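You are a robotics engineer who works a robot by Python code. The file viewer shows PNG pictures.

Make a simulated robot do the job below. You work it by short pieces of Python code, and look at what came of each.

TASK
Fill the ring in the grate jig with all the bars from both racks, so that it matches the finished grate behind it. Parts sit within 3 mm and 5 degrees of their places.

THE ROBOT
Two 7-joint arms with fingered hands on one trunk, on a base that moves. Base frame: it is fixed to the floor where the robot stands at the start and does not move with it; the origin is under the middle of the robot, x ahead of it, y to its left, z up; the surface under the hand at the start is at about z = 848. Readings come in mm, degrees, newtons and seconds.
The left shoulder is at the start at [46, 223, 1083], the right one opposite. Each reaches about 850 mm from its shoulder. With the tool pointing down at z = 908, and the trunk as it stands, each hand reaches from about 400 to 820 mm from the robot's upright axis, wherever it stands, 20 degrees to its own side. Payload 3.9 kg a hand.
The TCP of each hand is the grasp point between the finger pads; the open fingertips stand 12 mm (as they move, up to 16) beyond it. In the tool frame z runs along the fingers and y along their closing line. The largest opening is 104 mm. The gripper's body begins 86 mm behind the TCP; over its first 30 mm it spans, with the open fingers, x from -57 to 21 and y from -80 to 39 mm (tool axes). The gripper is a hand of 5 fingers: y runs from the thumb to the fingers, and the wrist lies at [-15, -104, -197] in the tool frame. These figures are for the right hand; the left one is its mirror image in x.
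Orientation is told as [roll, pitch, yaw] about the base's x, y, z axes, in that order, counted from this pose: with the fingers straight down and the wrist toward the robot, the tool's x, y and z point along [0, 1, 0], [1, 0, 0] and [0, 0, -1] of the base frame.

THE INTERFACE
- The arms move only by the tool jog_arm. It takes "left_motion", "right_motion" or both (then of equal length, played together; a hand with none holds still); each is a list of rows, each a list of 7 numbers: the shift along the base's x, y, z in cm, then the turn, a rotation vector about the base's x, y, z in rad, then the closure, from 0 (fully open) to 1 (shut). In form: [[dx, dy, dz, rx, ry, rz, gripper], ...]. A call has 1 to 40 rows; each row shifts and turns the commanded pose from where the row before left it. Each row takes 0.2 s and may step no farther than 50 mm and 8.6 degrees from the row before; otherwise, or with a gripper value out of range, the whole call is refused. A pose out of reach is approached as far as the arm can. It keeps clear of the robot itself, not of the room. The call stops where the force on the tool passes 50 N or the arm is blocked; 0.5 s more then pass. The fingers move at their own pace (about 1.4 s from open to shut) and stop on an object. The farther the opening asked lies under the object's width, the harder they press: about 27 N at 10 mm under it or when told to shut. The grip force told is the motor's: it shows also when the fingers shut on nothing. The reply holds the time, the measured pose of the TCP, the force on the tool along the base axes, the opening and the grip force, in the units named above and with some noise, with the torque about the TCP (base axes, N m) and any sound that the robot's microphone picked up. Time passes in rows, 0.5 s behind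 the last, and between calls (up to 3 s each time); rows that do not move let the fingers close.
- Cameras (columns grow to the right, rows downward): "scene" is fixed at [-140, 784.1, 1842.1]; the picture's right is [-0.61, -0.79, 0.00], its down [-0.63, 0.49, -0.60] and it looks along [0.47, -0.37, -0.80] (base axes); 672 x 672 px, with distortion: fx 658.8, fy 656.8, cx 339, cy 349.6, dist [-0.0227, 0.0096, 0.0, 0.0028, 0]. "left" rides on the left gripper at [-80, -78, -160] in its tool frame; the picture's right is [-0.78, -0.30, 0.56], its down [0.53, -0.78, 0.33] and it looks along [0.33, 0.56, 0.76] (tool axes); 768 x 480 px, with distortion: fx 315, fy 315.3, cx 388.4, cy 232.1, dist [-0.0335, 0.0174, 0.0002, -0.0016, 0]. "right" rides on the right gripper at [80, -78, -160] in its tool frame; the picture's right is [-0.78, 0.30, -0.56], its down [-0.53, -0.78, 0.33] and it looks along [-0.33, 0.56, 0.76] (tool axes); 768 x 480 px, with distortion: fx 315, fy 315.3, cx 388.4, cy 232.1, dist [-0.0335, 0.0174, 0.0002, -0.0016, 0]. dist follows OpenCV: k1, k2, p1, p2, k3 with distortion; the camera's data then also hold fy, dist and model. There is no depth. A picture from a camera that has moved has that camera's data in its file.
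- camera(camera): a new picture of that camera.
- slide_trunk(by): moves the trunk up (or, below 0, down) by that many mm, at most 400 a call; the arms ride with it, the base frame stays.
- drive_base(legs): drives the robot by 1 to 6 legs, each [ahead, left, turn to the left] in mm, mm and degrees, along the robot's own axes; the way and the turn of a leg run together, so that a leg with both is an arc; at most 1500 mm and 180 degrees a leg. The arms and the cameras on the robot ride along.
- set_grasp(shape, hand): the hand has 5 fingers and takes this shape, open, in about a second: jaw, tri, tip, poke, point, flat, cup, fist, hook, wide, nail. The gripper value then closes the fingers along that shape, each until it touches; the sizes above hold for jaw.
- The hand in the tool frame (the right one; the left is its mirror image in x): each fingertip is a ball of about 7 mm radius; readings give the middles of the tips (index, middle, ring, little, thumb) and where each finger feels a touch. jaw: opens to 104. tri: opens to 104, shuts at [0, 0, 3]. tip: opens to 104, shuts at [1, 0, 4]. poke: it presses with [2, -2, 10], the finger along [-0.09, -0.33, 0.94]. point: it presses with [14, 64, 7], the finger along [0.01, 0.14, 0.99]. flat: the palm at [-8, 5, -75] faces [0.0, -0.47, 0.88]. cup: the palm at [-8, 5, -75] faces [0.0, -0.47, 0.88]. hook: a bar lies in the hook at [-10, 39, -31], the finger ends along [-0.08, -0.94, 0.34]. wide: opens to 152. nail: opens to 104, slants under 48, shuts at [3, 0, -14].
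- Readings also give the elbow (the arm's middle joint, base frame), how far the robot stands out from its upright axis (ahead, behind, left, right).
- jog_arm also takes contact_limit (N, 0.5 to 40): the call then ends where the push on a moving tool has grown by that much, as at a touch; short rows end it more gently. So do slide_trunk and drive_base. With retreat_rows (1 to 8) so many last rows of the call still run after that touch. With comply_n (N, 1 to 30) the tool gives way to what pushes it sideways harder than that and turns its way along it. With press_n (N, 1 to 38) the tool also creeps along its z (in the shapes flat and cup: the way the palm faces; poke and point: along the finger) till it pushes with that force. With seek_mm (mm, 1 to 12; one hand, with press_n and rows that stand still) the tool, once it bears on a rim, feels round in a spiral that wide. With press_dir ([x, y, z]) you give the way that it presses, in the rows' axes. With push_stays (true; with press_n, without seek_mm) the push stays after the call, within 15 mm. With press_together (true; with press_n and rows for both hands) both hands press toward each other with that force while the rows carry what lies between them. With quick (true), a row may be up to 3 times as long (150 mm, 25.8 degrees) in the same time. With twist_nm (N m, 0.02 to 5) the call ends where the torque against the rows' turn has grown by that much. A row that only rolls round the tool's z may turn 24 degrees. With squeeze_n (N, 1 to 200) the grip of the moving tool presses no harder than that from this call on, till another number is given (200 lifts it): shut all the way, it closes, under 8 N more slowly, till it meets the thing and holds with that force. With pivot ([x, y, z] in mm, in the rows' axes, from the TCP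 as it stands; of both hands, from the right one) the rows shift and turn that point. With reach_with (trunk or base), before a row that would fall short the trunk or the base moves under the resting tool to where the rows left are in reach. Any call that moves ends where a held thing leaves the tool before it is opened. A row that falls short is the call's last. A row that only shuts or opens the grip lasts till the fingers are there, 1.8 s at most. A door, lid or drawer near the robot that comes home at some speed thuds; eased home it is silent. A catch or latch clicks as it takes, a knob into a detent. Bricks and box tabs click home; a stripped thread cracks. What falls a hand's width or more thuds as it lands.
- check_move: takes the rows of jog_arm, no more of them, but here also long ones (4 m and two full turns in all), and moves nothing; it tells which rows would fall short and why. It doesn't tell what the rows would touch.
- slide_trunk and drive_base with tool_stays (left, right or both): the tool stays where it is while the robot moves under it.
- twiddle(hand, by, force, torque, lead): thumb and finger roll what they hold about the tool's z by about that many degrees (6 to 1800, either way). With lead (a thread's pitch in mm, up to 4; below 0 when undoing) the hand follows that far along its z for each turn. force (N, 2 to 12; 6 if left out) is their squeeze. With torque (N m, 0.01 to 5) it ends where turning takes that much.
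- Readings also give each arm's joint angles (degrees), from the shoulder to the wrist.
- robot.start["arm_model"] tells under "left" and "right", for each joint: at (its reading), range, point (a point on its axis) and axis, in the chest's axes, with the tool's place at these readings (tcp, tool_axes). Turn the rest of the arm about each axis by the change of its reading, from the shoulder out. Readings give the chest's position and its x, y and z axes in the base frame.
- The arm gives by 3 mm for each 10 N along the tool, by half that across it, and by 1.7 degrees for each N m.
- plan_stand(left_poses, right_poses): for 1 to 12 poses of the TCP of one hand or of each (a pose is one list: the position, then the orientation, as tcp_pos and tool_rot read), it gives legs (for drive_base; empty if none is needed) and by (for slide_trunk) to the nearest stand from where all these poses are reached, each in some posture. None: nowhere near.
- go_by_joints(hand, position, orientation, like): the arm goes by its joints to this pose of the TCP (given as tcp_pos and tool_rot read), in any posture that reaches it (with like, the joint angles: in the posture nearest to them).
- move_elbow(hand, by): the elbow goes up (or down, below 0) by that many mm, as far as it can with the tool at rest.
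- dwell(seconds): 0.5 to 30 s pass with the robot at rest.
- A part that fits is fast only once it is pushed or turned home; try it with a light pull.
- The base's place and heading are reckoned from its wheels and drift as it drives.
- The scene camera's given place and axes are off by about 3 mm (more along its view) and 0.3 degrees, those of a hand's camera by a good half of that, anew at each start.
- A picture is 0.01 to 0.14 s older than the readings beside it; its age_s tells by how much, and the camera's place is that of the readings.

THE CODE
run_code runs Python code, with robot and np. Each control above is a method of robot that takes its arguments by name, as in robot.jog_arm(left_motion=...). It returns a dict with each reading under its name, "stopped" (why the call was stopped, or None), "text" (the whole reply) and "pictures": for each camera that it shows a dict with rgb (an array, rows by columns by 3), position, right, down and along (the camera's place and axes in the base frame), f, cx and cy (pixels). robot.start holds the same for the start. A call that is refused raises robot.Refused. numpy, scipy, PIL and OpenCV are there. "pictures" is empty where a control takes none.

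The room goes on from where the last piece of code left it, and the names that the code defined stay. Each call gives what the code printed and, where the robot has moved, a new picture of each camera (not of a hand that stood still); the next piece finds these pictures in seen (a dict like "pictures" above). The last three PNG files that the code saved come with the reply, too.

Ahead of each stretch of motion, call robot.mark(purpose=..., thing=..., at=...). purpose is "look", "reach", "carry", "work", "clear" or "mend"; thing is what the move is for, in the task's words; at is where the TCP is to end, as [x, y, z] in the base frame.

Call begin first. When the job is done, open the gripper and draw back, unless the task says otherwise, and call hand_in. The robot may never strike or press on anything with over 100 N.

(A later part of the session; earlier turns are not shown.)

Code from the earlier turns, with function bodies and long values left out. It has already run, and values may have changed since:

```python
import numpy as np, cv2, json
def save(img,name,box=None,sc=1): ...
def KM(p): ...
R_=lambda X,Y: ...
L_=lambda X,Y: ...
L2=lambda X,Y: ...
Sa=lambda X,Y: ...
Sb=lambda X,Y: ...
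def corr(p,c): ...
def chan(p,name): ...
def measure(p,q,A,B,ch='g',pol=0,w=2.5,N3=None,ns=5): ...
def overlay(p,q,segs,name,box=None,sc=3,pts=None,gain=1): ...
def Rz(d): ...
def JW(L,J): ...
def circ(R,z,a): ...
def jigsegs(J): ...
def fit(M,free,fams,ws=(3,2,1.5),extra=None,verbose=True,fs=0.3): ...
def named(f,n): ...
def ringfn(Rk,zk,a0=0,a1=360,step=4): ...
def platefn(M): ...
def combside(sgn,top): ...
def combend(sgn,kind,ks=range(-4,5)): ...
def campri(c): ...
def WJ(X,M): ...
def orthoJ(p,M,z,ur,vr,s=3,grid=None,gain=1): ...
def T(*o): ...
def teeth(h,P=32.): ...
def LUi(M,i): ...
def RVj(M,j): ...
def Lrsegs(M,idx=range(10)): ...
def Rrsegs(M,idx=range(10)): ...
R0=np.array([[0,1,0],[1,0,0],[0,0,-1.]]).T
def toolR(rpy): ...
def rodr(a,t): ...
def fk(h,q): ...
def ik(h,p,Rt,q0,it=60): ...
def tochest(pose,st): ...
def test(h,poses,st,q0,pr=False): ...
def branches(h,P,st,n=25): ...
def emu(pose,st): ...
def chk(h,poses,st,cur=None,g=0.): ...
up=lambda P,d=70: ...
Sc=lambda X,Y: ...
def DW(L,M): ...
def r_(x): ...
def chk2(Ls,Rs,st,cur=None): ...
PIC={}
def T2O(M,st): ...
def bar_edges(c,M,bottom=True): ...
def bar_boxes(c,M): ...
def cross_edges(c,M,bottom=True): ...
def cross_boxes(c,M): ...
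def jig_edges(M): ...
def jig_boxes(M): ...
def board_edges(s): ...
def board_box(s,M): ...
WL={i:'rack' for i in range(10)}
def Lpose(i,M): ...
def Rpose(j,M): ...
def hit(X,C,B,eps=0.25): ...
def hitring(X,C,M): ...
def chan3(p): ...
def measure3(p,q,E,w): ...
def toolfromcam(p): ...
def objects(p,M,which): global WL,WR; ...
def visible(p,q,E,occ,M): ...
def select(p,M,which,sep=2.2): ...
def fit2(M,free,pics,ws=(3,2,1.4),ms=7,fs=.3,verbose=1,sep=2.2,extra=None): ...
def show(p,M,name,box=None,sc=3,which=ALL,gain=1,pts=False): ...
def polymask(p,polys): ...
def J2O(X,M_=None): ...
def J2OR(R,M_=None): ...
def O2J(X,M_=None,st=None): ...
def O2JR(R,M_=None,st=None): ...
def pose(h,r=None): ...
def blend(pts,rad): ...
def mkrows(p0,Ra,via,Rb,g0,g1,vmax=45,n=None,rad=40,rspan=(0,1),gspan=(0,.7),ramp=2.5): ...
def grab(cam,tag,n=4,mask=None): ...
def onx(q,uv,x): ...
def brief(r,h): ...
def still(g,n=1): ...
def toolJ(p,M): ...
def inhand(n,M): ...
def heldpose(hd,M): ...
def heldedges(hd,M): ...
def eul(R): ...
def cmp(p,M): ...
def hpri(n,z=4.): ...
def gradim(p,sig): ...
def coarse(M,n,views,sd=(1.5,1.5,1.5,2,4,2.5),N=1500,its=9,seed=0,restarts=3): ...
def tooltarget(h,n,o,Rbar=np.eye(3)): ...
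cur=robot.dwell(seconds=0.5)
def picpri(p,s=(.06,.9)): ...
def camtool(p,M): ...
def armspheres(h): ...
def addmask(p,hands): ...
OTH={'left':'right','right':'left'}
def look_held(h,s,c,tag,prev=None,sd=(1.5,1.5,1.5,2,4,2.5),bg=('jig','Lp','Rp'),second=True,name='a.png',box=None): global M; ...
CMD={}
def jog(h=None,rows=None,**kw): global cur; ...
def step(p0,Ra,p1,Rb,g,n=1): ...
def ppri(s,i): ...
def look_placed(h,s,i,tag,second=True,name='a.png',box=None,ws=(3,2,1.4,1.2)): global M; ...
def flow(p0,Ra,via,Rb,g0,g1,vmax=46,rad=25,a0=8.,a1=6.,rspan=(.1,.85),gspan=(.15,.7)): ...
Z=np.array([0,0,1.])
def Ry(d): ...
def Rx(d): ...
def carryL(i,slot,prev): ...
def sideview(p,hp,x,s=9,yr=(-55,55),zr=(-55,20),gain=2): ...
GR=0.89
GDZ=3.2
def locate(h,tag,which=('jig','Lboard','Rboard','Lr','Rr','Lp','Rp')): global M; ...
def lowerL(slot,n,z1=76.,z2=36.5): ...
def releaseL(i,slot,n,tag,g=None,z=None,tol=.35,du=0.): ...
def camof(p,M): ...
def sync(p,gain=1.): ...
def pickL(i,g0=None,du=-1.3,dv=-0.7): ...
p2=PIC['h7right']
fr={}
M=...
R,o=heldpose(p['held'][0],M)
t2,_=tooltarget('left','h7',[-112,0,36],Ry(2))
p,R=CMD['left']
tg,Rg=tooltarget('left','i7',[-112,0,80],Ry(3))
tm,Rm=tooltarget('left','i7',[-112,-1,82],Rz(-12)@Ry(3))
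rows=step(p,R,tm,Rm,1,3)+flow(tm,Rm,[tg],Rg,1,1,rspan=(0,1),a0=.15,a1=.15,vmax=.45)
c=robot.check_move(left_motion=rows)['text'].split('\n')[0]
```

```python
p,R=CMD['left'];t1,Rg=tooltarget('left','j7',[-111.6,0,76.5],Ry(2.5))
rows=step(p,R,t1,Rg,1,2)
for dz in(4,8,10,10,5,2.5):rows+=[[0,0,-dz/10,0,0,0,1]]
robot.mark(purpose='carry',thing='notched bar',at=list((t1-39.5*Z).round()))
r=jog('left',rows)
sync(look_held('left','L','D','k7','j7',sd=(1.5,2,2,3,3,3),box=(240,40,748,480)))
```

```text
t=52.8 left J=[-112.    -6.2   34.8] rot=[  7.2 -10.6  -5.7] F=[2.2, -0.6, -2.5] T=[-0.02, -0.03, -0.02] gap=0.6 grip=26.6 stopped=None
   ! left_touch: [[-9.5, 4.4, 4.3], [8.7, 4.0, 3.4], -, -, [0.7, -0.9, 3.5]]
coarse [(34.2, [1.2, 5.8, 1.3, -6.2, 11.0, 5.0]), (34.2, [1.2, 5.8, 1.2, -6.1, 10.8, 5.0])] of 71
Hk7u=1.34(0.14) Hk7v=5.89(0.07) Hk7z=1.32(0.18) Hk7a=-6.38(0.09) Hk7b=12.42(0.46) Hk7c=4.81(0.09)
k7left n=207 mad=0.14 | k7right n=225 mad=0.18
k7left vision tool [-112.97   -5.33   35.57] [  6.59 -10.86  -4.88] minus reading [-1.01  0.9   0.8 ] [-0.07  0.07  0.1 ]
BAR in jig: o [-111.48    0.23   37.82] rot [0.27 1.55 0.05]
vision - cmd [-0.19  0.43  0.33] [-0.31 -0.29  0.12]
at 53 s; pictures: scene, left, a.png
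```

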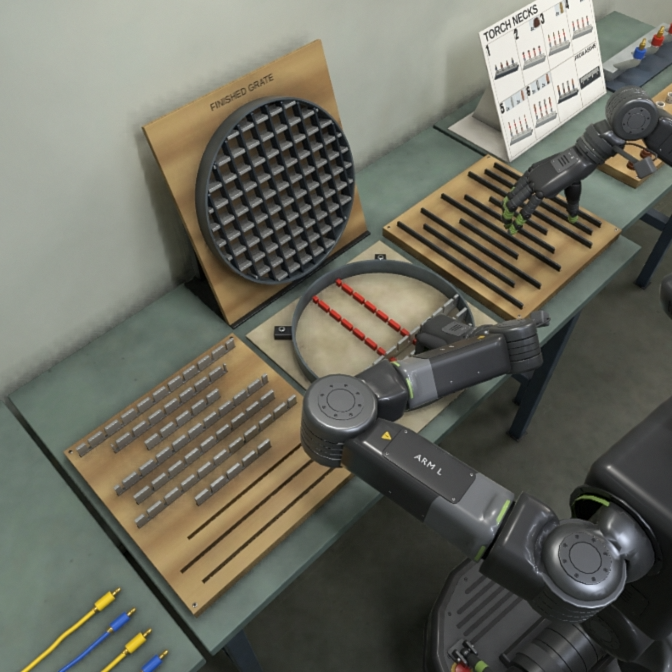

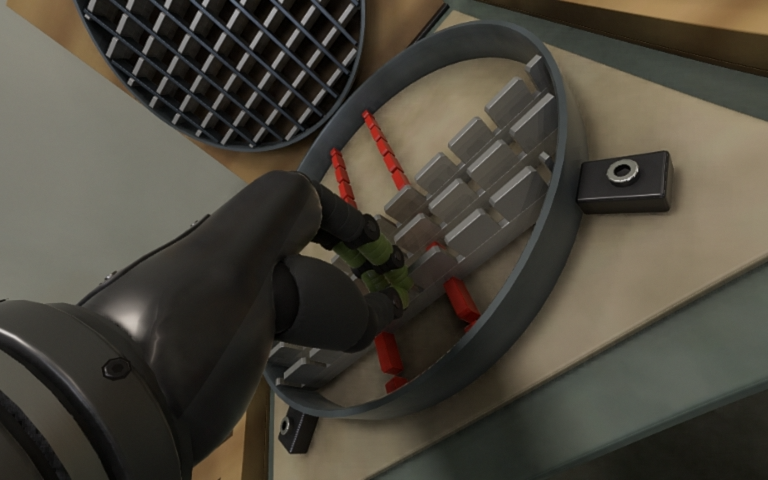

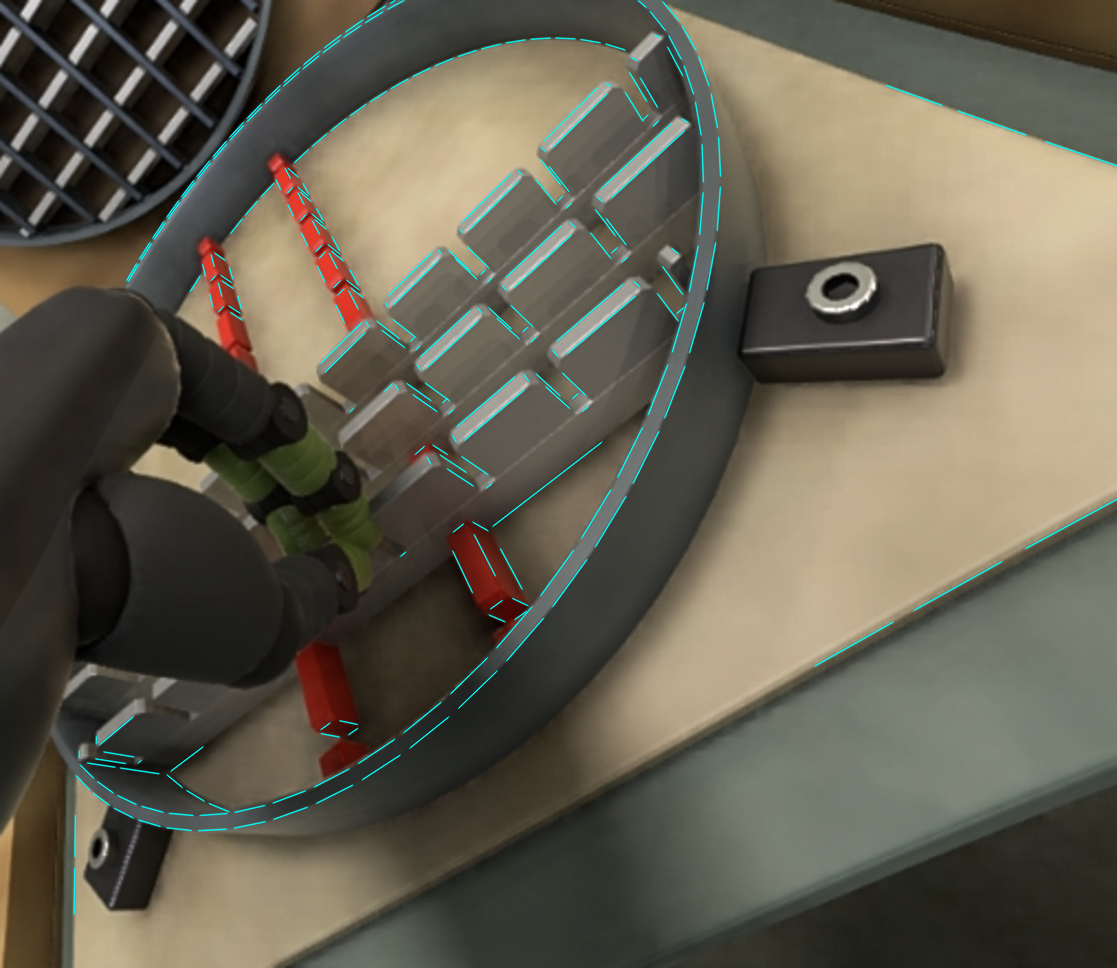

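```python
def look_placed(h,s,i,tag,second=True,name='a.png',box=None,ws=(3,2,1.4,1.2),allv=True):
    global M
    p=grab(h,tag,4);addmask(p,[OTH[h]]);views=[p]
    if second:p2=grab(OTH[h],tag,4);addmask(p2,[h]);views.append(p2)
    fr={};[fr.update(picpri(v,(.12,1.2))) for v in views]
    M=fit2(M,fr,[(v,('jig',)+tuple('Lp%d'%k for k in range(10) if (s,k)!=('L',i))) for v in views],ws=(4,3,2,1.4),sep=2.5,verbose=0)
    f2=dict(ppri(s,i),**fr)
    for k in range(10):
        if WL[k] not in('rack','hand') and (s,k)!=('L',i):f2[f'Lp{k}v']=(None,.4)
    M=fit2(M,f2,[(v,('jig','Lp','Rp')) for v in views],ws=ws,sep=2.5,ms=5)
    if name:show(p,M,name,box or((260,20,768,480) if h=='left' else(7,20,515,480)),2.2,gain=1.25)
    return p
releaseL(7,-112,'k7','p7',g=0.875,tol=.5);
```

```text
t=54.7 left J=[-114.4   -5.6   33.5] rot=[  7.2 -10.4  -5.8] F=[0.5, -0.5, 1.2] T=[0.02, 0.0, 0.03] gap=14.4 grip=0.1 stopped=None
   ! left_mean force: [-0.44, 0.5, -1.06]
   ! right_mean force: [0.14, -0.14, 0.11]
Lp7u=-0.20(0.14) Lp7v=-0.02(0.09) Lp7z=0.21(0.15) Lp7a=0.01(0.06) Lp7b=0.24(0.41) Lp7c=0.03(0.08) Lp8v=-1.22(0.07) Lp9v=-0.17(0.09)
p7left n=205 mad=0.15 | p7right n=226 mad=0.17
vision - cmd [0.04 0.46 0.49] [ 0.12  0.22 -0.13]
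at 55 s; pictures: scene, left, a.png
```

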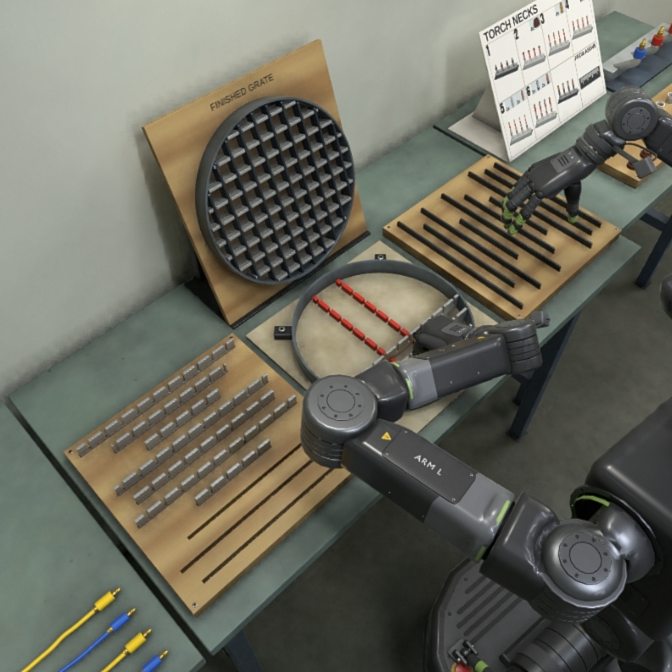

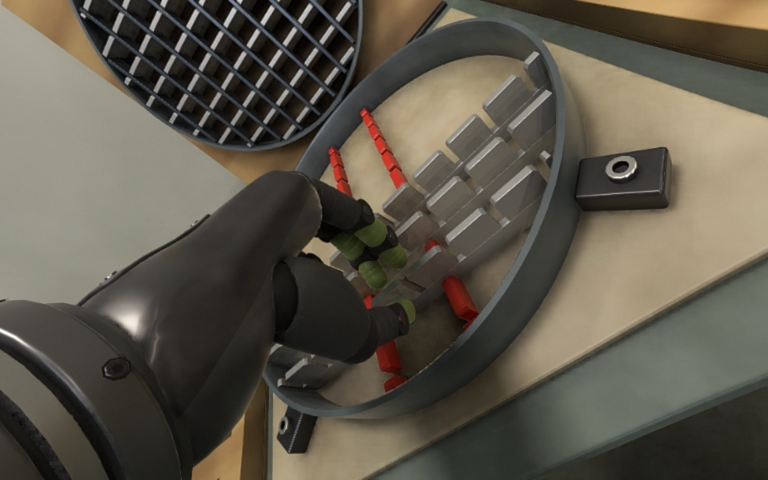

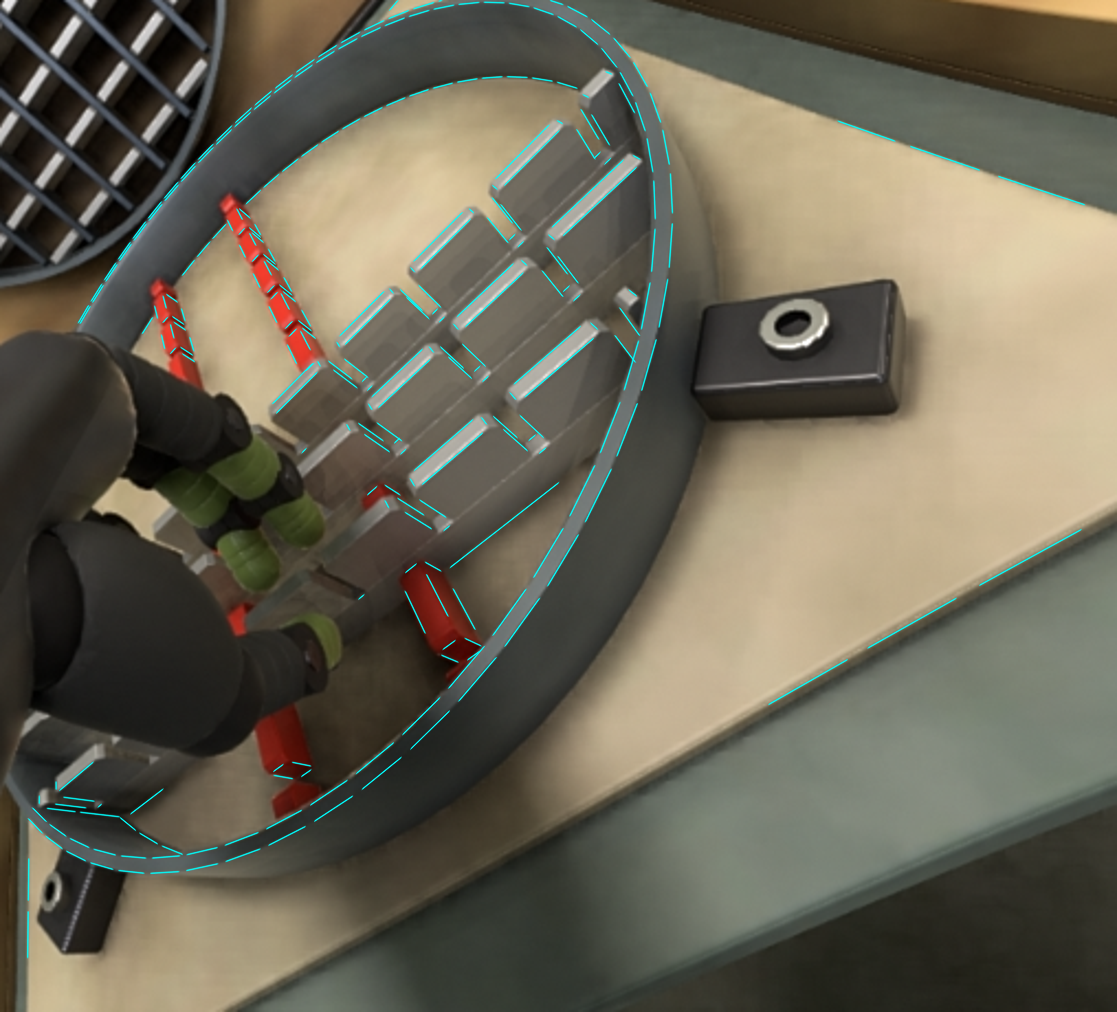

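```python
def pickL(i,g0=None,du=-1.2,dv=0.9):
    p,R=CMD['left'];tj=np.array([LUi(M,i)+du,M['Lv']+dv,M['Lz']-GDZ-.5]);tg=J2O(tj);Rg=J2OR(R0)
    zt=tg[2]+48
    rows=flow(p,R,[np.r_[p[:2],zt],np.r_[tg[:2],zt],tg],Rg,g0 or GR,GR,rad=24,a1=5.)
    for w in rows:w[6]=g0 or GR
    if g0 and g0>GR+.01:
        for w in rows[3:]:w[6]=.88
    g=rows[-1][6]
    c=robot.check_move(left_motion=rows)['text'].split('\n')[0];assert c.startswith('every'),c
    robot.mark(purpose='reach',thing='notched bar in the left rack',at=list(tg.round()))
    r=jog('left',rows);assert not r['stopped']
    e=np.array(r['left_tcp_pos'])-tg;assert np.abs(e).max()<5 and np.abs(r['left_contact_force']).max()<5,e
    q=locate('left',f'K{i}');sync(q);e=tj-O2J(CMD['left'][0]);rows=[]
    if abs(e[1])>.9 or abs(e[2])>1.2:
        p,R=CMD['left'];rows=step(p,R,J2O(O2J(p)+[0,e[1],e[2]]),R,g,1)+still(g,1);print('trim',e.round(1))
    r=jog('left',rows+still(1,2));assert not r['stopped'] and r['left_grip_force']>20
    print(r['left_fingertips'])
    q=locate('left',f'G{i}');sync(q,.5);save(np.clip(q['rgb'][220:340,340:460]*1.7,0,255),'c.png',None,5)
pickL(6,g0=0.875)
```

```text
t=59.3 left J=[-37.7 383.3  35.8] rot=[ 0.1 -0.3 -0.2] F=[1.6, -0.1, 0.9] T=[-0.01, 0.0, 0.04] gap=13.6 grip=0.0 stopped=None
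K6left vision tool [-36.49 385.76  35.46] [ 0.09  0.08 -0.08] minus reading [ 1.26  2.42 -0.32] [-0.01  0.38  0.1 ]
vision - cmd [ 1.   -0.29 -0.76] [ 0.09  0.08 -0.08]
t=60.9 left J=[-36.2 385.2  35.7] rot=[ 0.2 -0.3  0.1] F=[4.1, 1.2, 0.1] T=[0.06, -0.07, 0.1] gap=0.3 grip=27.5 stopped=None
   ! left_mean force: [1.63, 0.25, 0.06]
   ! left_touch: [[-14.8, 2.3, 4.3], [8.4, 1.7, 3.5], -, -, [-2.6, -3.4, 2.0]]
   ! right_mean force: [-0.02, 0.13, -0.12]
[[-13.8, 6.0, 4.6], [8.8, 7.4, 3.1], [24.4, -6.6, -62.3], [35.4, -8.3, -68.4], [-1.8, -7.3, 1.7]]
G6left vision tool [-37.46 386.39  35.2 ] [ 0.14 -0.32  0.13] minus reading [-1.22  1.2  -0.47] [-0.06 -0.02  0.  ]
vision - cmd [-0.96  0.63 -0.26] [ 0.06 -0.4   0.21]
at 61 s; pictures: scene, left, c.png
```

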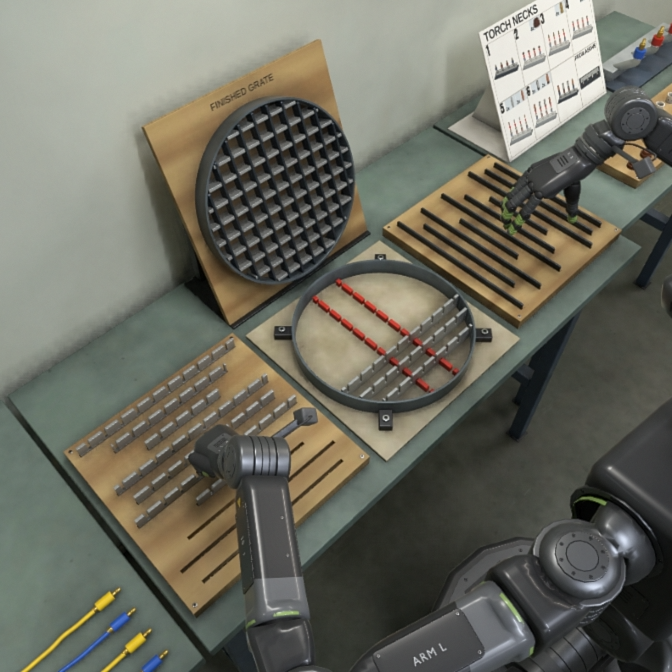

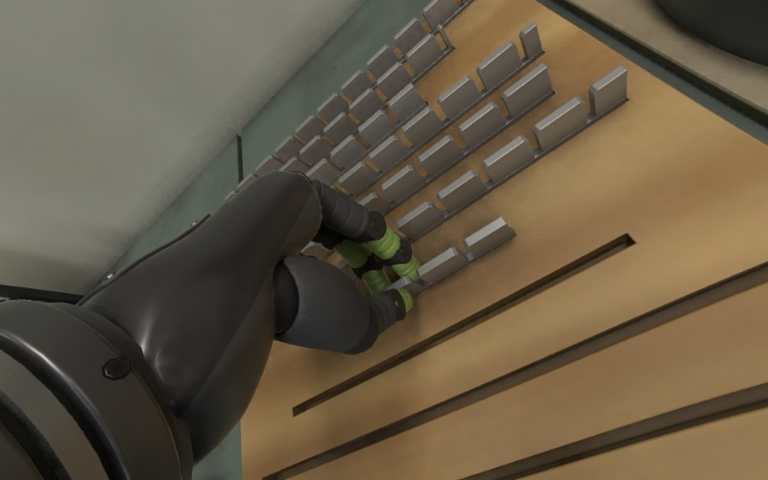

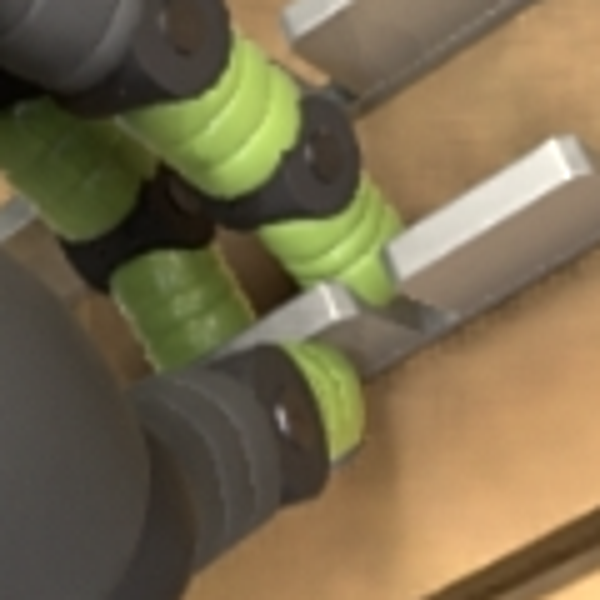

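```python
p,R=CMD['left'];tj=np.array([LUi(M,6)-0.8,M['Lv']+1.3,M['Lz']-GDZ-.7])
robot.mark(purpose='mend',thing='notched bar in the left rack',at=list(J2O(tj).round()))
r=jog('left',still(GR,1)+step(p,R,J2O(tj),R,GR,1)+still(.96,1),squeeze_n=14);print(r['left_fingertips'])
r=jog('left',still(1,2),squeeze_n=14);print(r['left_fingertips'])
q=locate('left','G6');sync(q,.5);save(np.clip(q['rgb'][220:340,340:460]*1.7,0,255),'c.png',None,5)
```

```text
t=63.0 left J=[-38.9 383.8  35.9] rot=[ 0.3 -0.3 -0.2] F=[1.8, -0.6, -1.1] T=[-0.02, -0.04, 0.04] gap=7.8 grip=11.3 stopped=None
   ! left_touch: [[-8.4, 4.3, 2.4], [9.4, 4.6, 2.7], -, -, [0.4, -0.6, 0.4]]
[[-7.7, 8.6, 2.9], [8.6, 9.1, 2.8], [24.4, -6.6, -62.3], [35.8, -6.6, -67.5], [0.1, -6.1, 1.0]]
t=63.7 left J=[-39.1 383.8  36.3] rot=[ 0.3 -0.3 -0.2] F=[1.0, 0.1, 0.2] T=[-0.01, -0.02, -0.03] gap=5.9 grip=14.1 stopped=None
   ! left_mean force: [0.95, -0.2, -0.09]
   ! left_touch: [[-8.1, 4.0, 3.5], [9.3, 4.0, 3.4], -, -, [-0.2, 0.3, 0.9]]
   ! right_mean force: [0.25, 0.14, -0.01]
[[-8.2, 9.1, 4.3], [8.6, 9.1, 2.8], [24.8, -5.3, -64.7], [36.7, -5.0, -69.9], [0.3, -6.5, 2.6]]
G6left vision tool [-38.73 385.24  36.34] [ 0.15 -0.21 -0.16] minus reading [0.38 1.45 0.06] [-0.15  0.09  0.02]
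vision - cmd [-1.63 -1.21  0.32] [ 0.04 -0.1  -0.18]
at 64 s; pictures: scene, left, c.png
```

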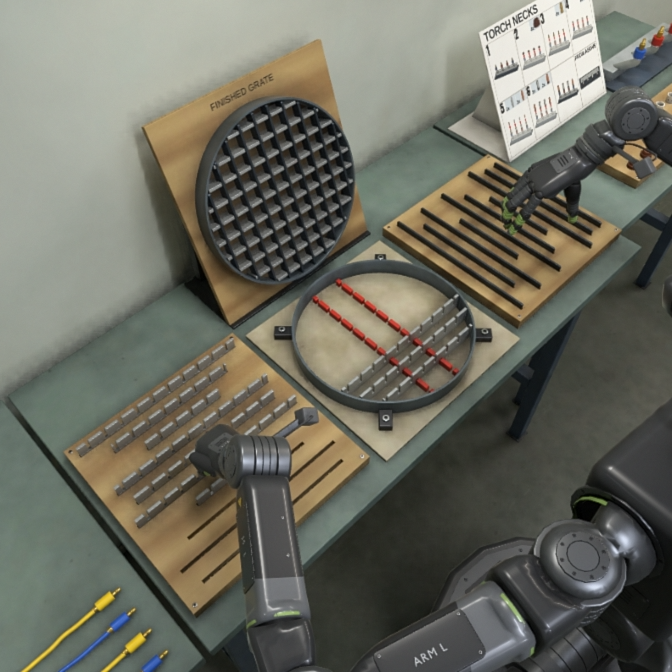

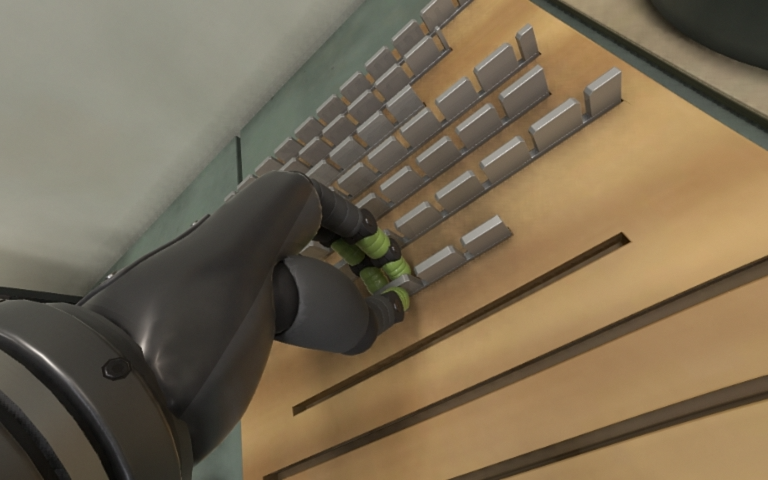

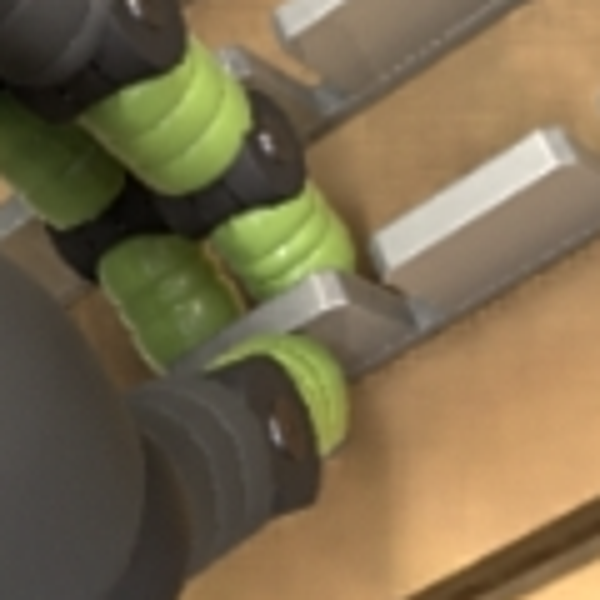

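```python
M.update(HNu=1.2,HNv=0.,HNz=3.4,HNa=0.,HNb=4.,HNc=-0.5)
carryL(6,-144,'N')
sync(look_held('left','L','E','h6','N',sd=(2,2,2,2,4,3)))
```

```text
t=68.1 left J=[-145.1   -1.6   76.8] rot=[-0.3 -3.8  0.6] F=[-0.2, 0.7, -1.9] T=[0.03, -0.01, -0.01] gap=4.9 grip=14.3 stopped=None
   ! left_touch: [[-9.7, 2.8, 3.2], [9.7, 3.9, 3.1], -, -, [-1.1, -1.0, 1.4]]
[104.3, 22.4, -90.3, 125.5, 57.8, -101.0, 106.7]
coarse [(28.6, [1.2, -0.9, 2.4, -1.4, 1.9, -0.4]), (28.6, [1.2, -1.0, 2.4, -1.3, 1.9, -0.3])] of 61
Hh6u=0.98(0.23) Hh6v=-1.14(0.16) Hh6z=3.48(0.37) Hh6a=-1.58(0.31) Hh6b=2.39(0.32) Hh6c=-0.54(0.21)
h6left n=262 mad=0.12 | h6right n=273 mad=0.17
h6left vision tool [-145.01   -0.46   76.22] [-0.34 -3.74  0.67] minus reading [ 0.05  1.17 -0.55] [-0.06  0.07  0.05]
BAR in jig: o [-144.24   -1.57   79.77] rot [-1.91 -1.36  0.07]
vision - cmd [-0.05 -0.45  0.7 ] [-0.35  0.26  0.16]
at 68 s; pictures: scene, left, a.png
```

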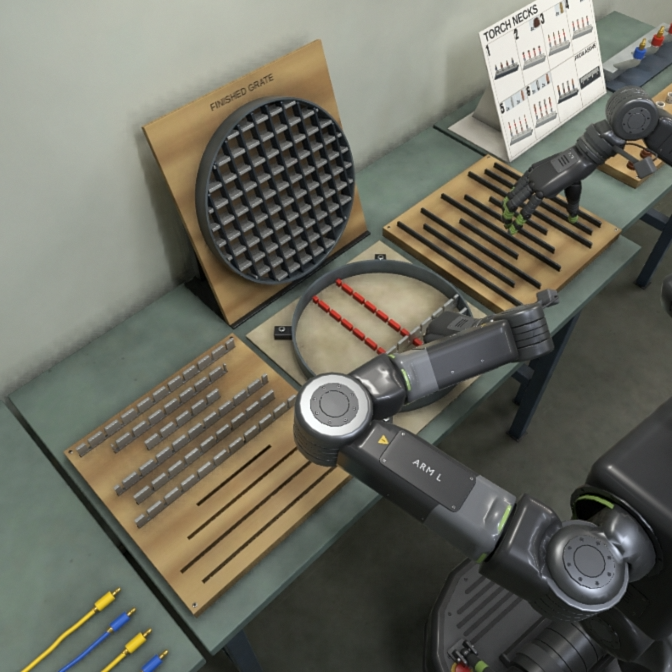

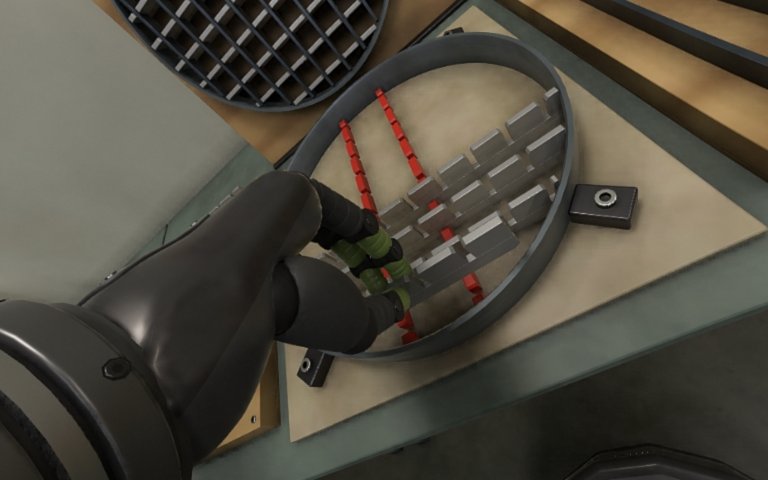

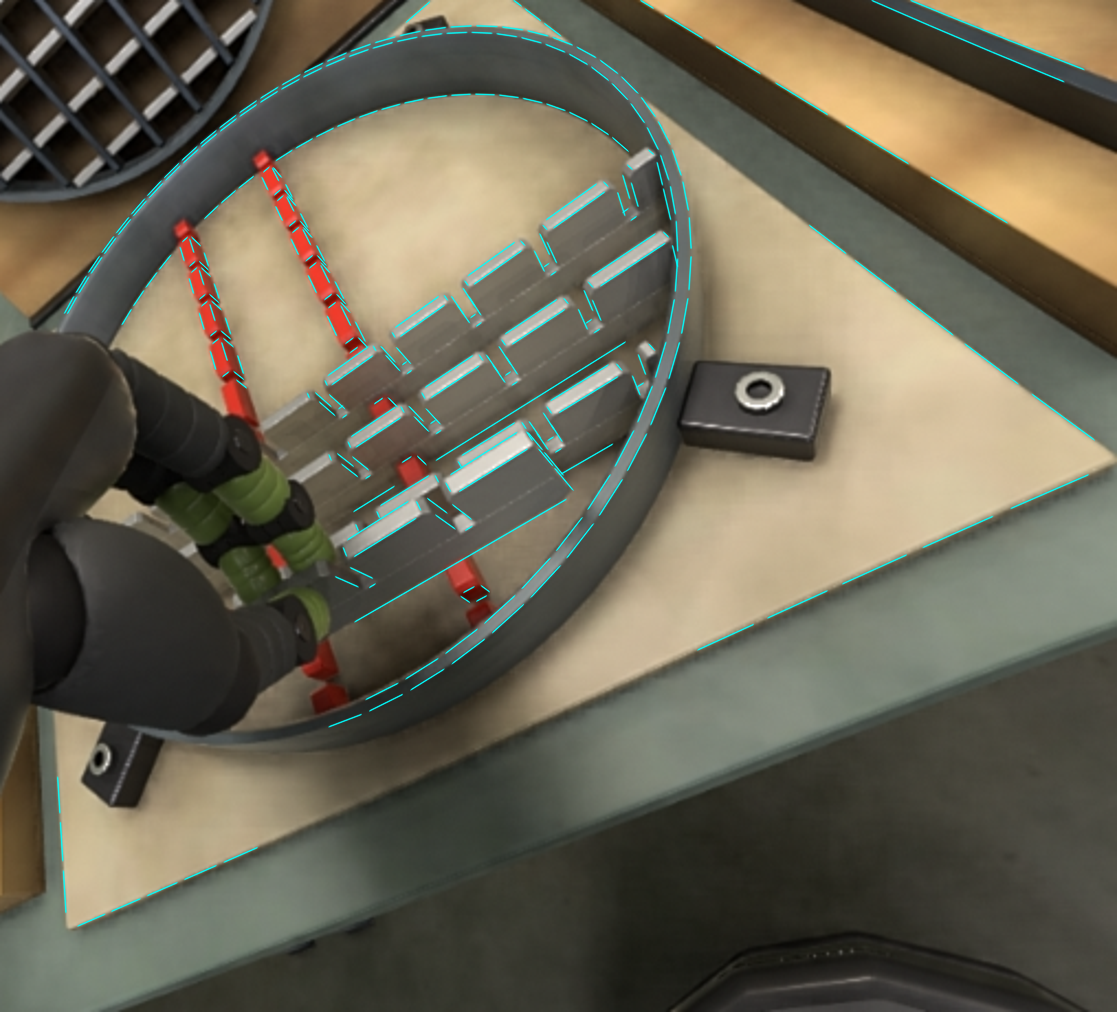

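```python
lowerL(-143.7,'h6',z2=39.)
sync(look_held('left','L','E','i6','h6',sd=(1,1,1,1,2,1)),.6)
```

```text
t=70.5 left J=[-144.3    0.3   35.4] rot=[ 1.8 -2.5  0.4] F=[0.9, 0.8, -1.6] T=[-0.05, 0.01, 0.0] gap=4.0 grip=13.9 stopped=None
   ! left_touch: [[-7.6, 4.1, 4.7], [9.2, 3.5, 3.0], -, -, [-0.2, 0.0, 2.2]]
coarse [(25.8, [0.5, -0.7, 2.8, -1.0, 1.9, -0.1]), (25.7, [0.5, -0.6, 2.8, -1.0, 1.8, -0.2])] of 45
Hi6u=0.96(0.33) Hi6v=-0.65(0.15) Hi6z=3.02(0.42) Hi6a=-0.34(0.34) Hi6b=2.66(0.53) Hi6c=-0.69(0.34)
i6left n=215 mad=0.15 | i6right n=265 mad=0.16
i6left vision tool [-144.71    1.29   34.42] [ 1.88 -2.45  0.57] minus reading [-0.37  0.99 -0.95] [0.07 0.04 0.11]
BAR in jig: o [-143.88    0.55   37.46] rot [ 1.55  0.22 -0.08]
vision - cmd [-0.16  0.06 -1.09] [ 0.3  -0.07  0.04]
at 71 s; pictures: scene, left, a.png
```

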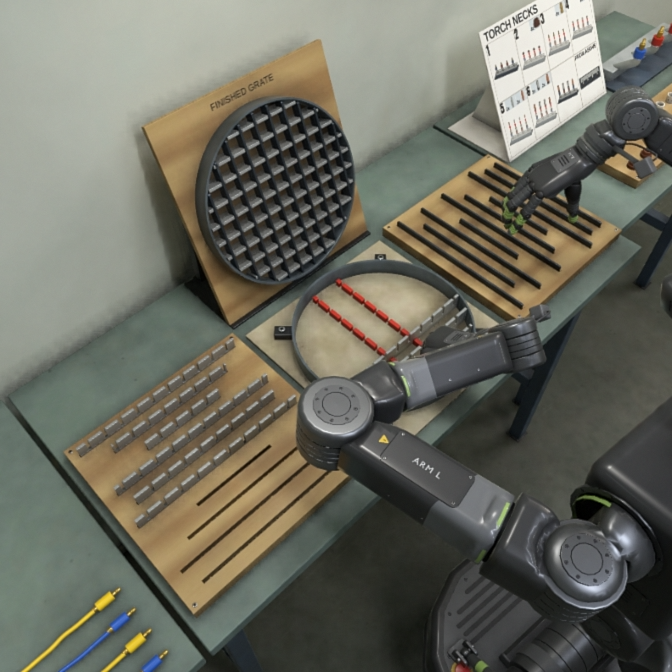

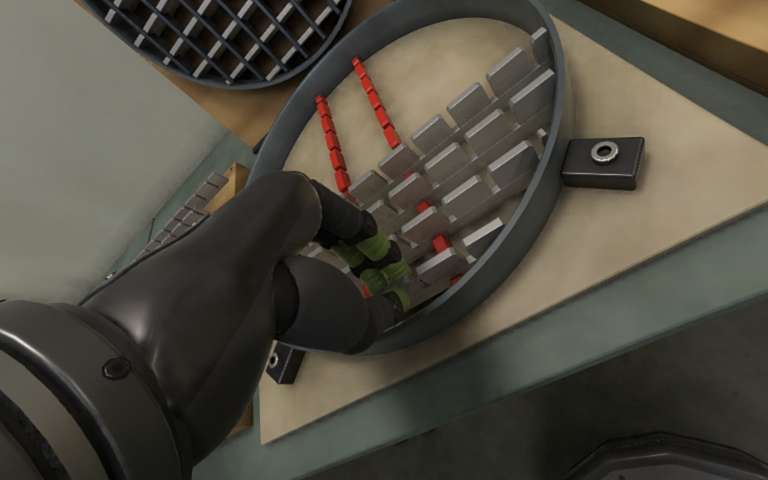

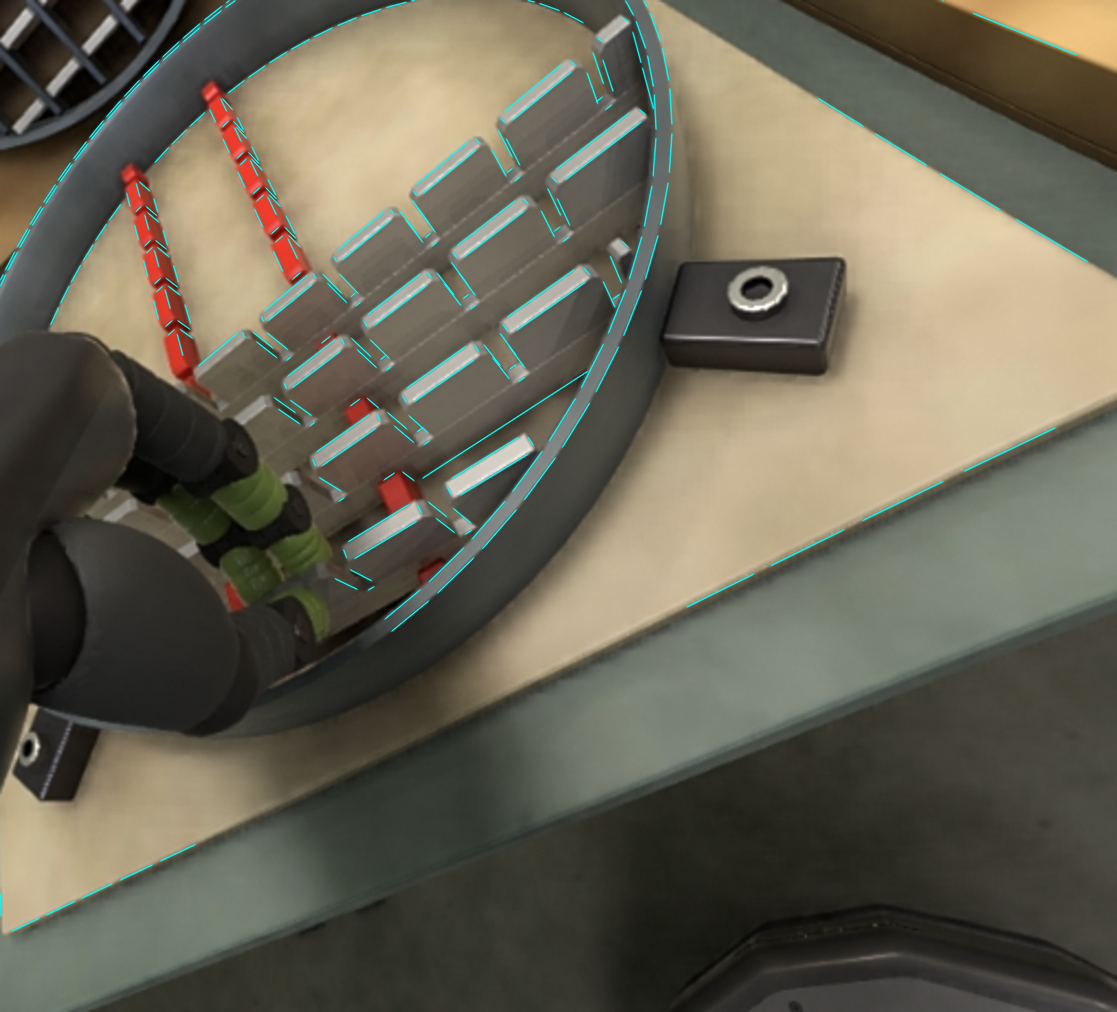

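```python
def releaseL(i,slot,n,tag,g=None,down=True,tol=.45,du=0.):
    hp=PIC[n+'left'];R_,o=heldpose(hp['held'][0],M);p,R=CMD['left'];Rt,t=toolJ(hp,M)
    ob=o+R_@[0,0,-25]+(O2J(p)-t)
    d=np.array([(slot+du-ob[0])*.7,-ob[1],min(0,35.6-o[2]) if down else 0]);print('trim',d.round(2))
    rows=[]
    if abs(d[1])>tol or abs(d[2])>1.2:
        rows=step(p,R,J2O(O2J(p)+d),R,1,1)+still(1,1)
    robot.mark(purpose='carry',thing='notched bar',at=list(J2O(O2J(p)+d).round()))
    r=jog('left',rows+still(g or GR,1));WL[i]=slot
    q=look_placed('left','L',i,tag);sync(q);return q
releaseL(6,-144,'i6','p6',g=0.905,down=False,du=.8);
```

```text
trim [ 0.49 -1.21  0.  ]
t=71.6 left J=[-145.    -0.7   34.1] rot=[ 1.8 -2.6  0.3] F=[-1.5, -0.3, -0.3] T=[-0.01, 0.0, -0.02] gap=7.6 grip=0.1 stopped=None
   ! left_mean force: [0.28, 0.15, -1.53]
   ! right_mean force: [-0.29, 0.13, 0.11]
Lp6u=0.09(0.28) Lp6v=0.30(0.15) Lp6z=0.04(0.35) Lp6a=0.01(0.10) Lp6b=-0.43(0.43) Lp6c=-0.24(0.26) Lp7v=-0.03(0.08) Lp8v=-1.23(0.07) Lp9v=-0.11(0.08)
p6left n=206 mad=0.14 | p6right n=260 mad=0.17
vision - cmd [-0.5   0.68 -0.51] [ 0.09 -0.05  0.01]
at 72 s; pictures: scene, a.png
```

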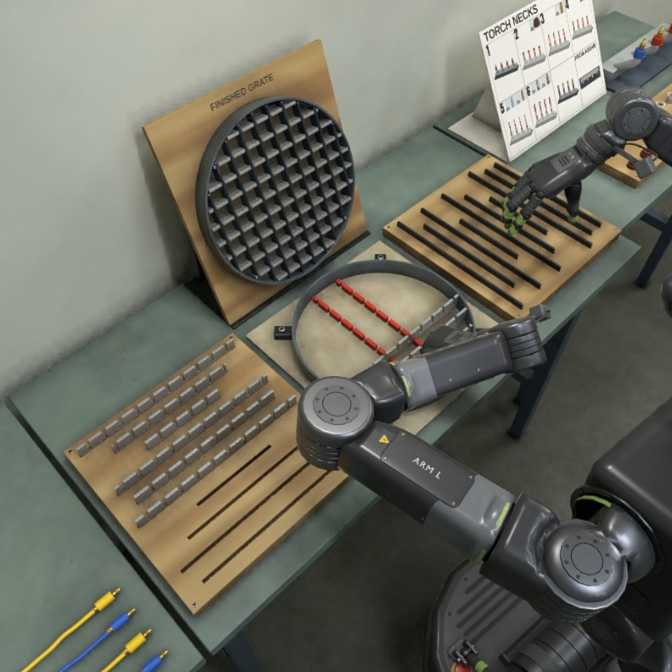

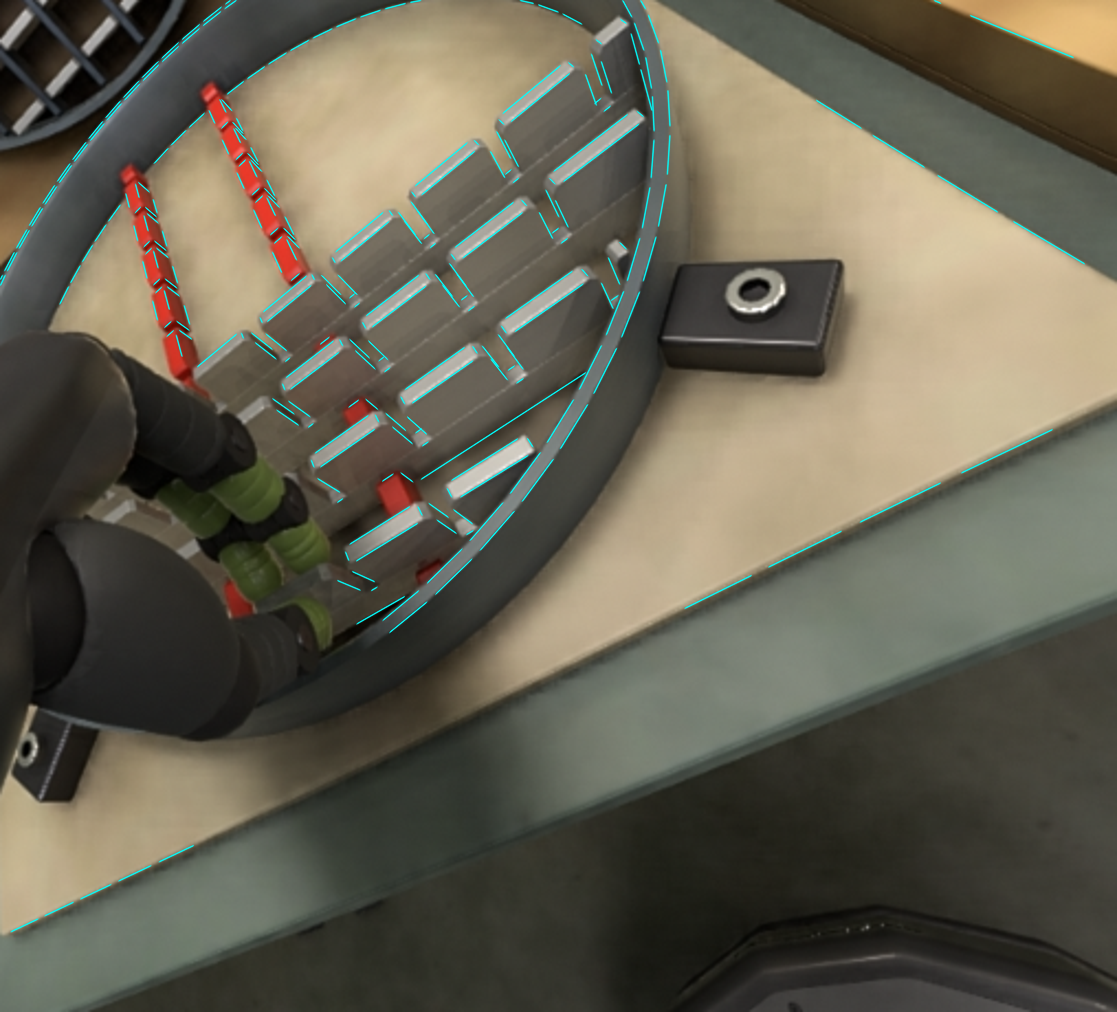

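```python
SQ=14
def pickL(i,g0=None,du=-1.0,dv=0.4):
    p,R=CMD['left'];tj=np.array([LUi(M,i)+du,M['Lv']+dv,M['Lz']-GDZ-.5]);tg=J2O(tj);Rg=J2OR(R0)
    zt=tg[2]+48
    rows=flow(p,R,[np.r_[p[:2],zt],np.r_[tg[:2],zt],tg],Rg,GR,GR,rad=24,a1=5.)
    if g0:
        for k,w in enumerate(rows):w[6]=g0 if k<2 else .873
    g=rows[-1][6]
    c=robot.check_move(left_motion=rows)['text'].split('\n')[0];assert c.startswith('every'),c
    robot.mark(purpose='reach',thing='notched bar in the left rack',at=list(tg.round()))
    r=jog('left',rows);assert not r['stopped']
    e=np.array(r['left_tcp_pos'])-tg;assert np.abs(e).max()<5 and np.abs(r['left_contact_force']).max()<5,e
    q=locate('left',f'K{i}');sync(q,.8);e=tj-O2J(CMD['left'][0]);rows=[]
    if abs(e[1])>1. or abs(e[2])>1.3:
        p,R=CMD['left'];rows=step(p,R,J2O(O2J(p)+[0,e[1],e[2]]),R,g,1);print('trim',e.round(1))
    r=jog('left',rows+still(.96,1)+still(1,1),squeeze_n=SQ);assert not r['stopped'] and r['left_grip_force']>10
    ft=np.array(r['left_fingertips']);print(ft[[0,1,4]].tolist())
    q=locate('left',f'G{i}');sync(q,.5);save(np.clip(q['rgb'][220:340,340:460]*1.7,0,255),'c.png',None,4)
    dv=toolJ(q,M)[1][1]-M['Lv'];print('finger places on the bar',(ft[:2,0]+dv).round(1));assert np.abs(ft[:2,0]+dv).max()<11.6
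M.update(HNu=1.,HNv=0.,HNz=3.3,HNa=0.,HNb=2.5,HNc=-0.5)
pickL(5,g0=.905)
carryL(5,-16,'N')
sync(look_held('left','L','A','h5','N',sd=(2,2,2,2,4,3)))
```

```text
t=76.4 left J=[ -1.7 383.5  35.7] rot=[ 0.  -0.2 -0.3] F=[-1.2, 0.5, 0.7] T=[0.01, -0.03, -0.01] gap=11.4 grip=0.0 stopped=None
   ! left_touch: [-, [8.2, 34.9, -1.7], -, -, -]
K5left vision tool [ -3.37 385.44  36.27] [-0.05 -0.09 -0.11] minus reading [-1.67  1.9   0.6 ] [-0.05  0.11  0.17]
vision - cmd [-0.06 -0.11  0.06] [-0.05 -0.09 -0.11]
t=77.7 left J=[ -2.2 384.6  36.4] rot=[ 0.  -0.2 -0.3] F=[0.6, 0.1, 1.1] T=[0.03, 0.01, 0.0] gap=8.2 grip=14.2 stopped=None
   ! left_mean force: [-0.05, 0.06, 0.19]
   ! left_touch: [[-8.0, 5.2, 3.1], [9.2, 5.0, 3.4], -, -, [-0.3, -0.1, 1.1]]
   ! right_mean force: [0.1, 0.05, -0.06]
[[-8.2, 8.1, 3.0], [9.1, 10.4, 3.1], [-0.5, -5.3, 1.1]]
G5left vision tool [ -3.8  385.78  36.89] [-0.08 -0.09 -0.15] minus reading [-1.61  1.18  0.52] [-0.08  0.11  0.12]
vision - cmd [-0.44  0.32  0.63] [-0.04 -0.02 -0.07]
finger places on the bar [-7.6  9.7]
t=82.4 left J=[-16.9  -1.2  76.2] rot=[-0.1 -2.4  0.3] F=[0.1, -1.0, -3.8] T=[-0.01, 0.0, -0.01] gap=5.7 grip=13.8 stopped=None
   ! left_touch: [[-7.8, 3.5, 2.9], [8.7, 4.0, 3.8], -, -, [-1.1, -1.1, 2.0]]
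[103.3, 23.6, -91.6, 101.2, 56.5, -85.9, 85.7]
coarse [(66.3, [1.8, -0.5, 1.2, -1.7, 2.7, 0.9]), (66.3, [1.6, -0.6, 1.1, -1.7, 2.5, 0.9])] of 127
Hh5u=1.52(0.18) Hh5v=-0.55(0.06) Hh5z=1.34(0.38) Hh5a=-1.56(0.18) Hh5b=2.60(0.18) Hh5c=1.00(0.09)
h5left n=331 mad=0.21 | h5right n=322 mad=0.18
h5left vision tool [-17.21   0.31  75.7 ] [-0.09 -2.32  0.49] minus reading [-0.3   1.47 -0.47] [-0.    0.08  0.17]
BAR in jig: o [-15.75  -0.22  77.11] rot [-1.68  0.28  1.45]
vision - cmd [-0.36  0.32  0.04] [-0.09  0.18 -0.01]
at 82 s; pictures: scene, left, c.png, a.png
```

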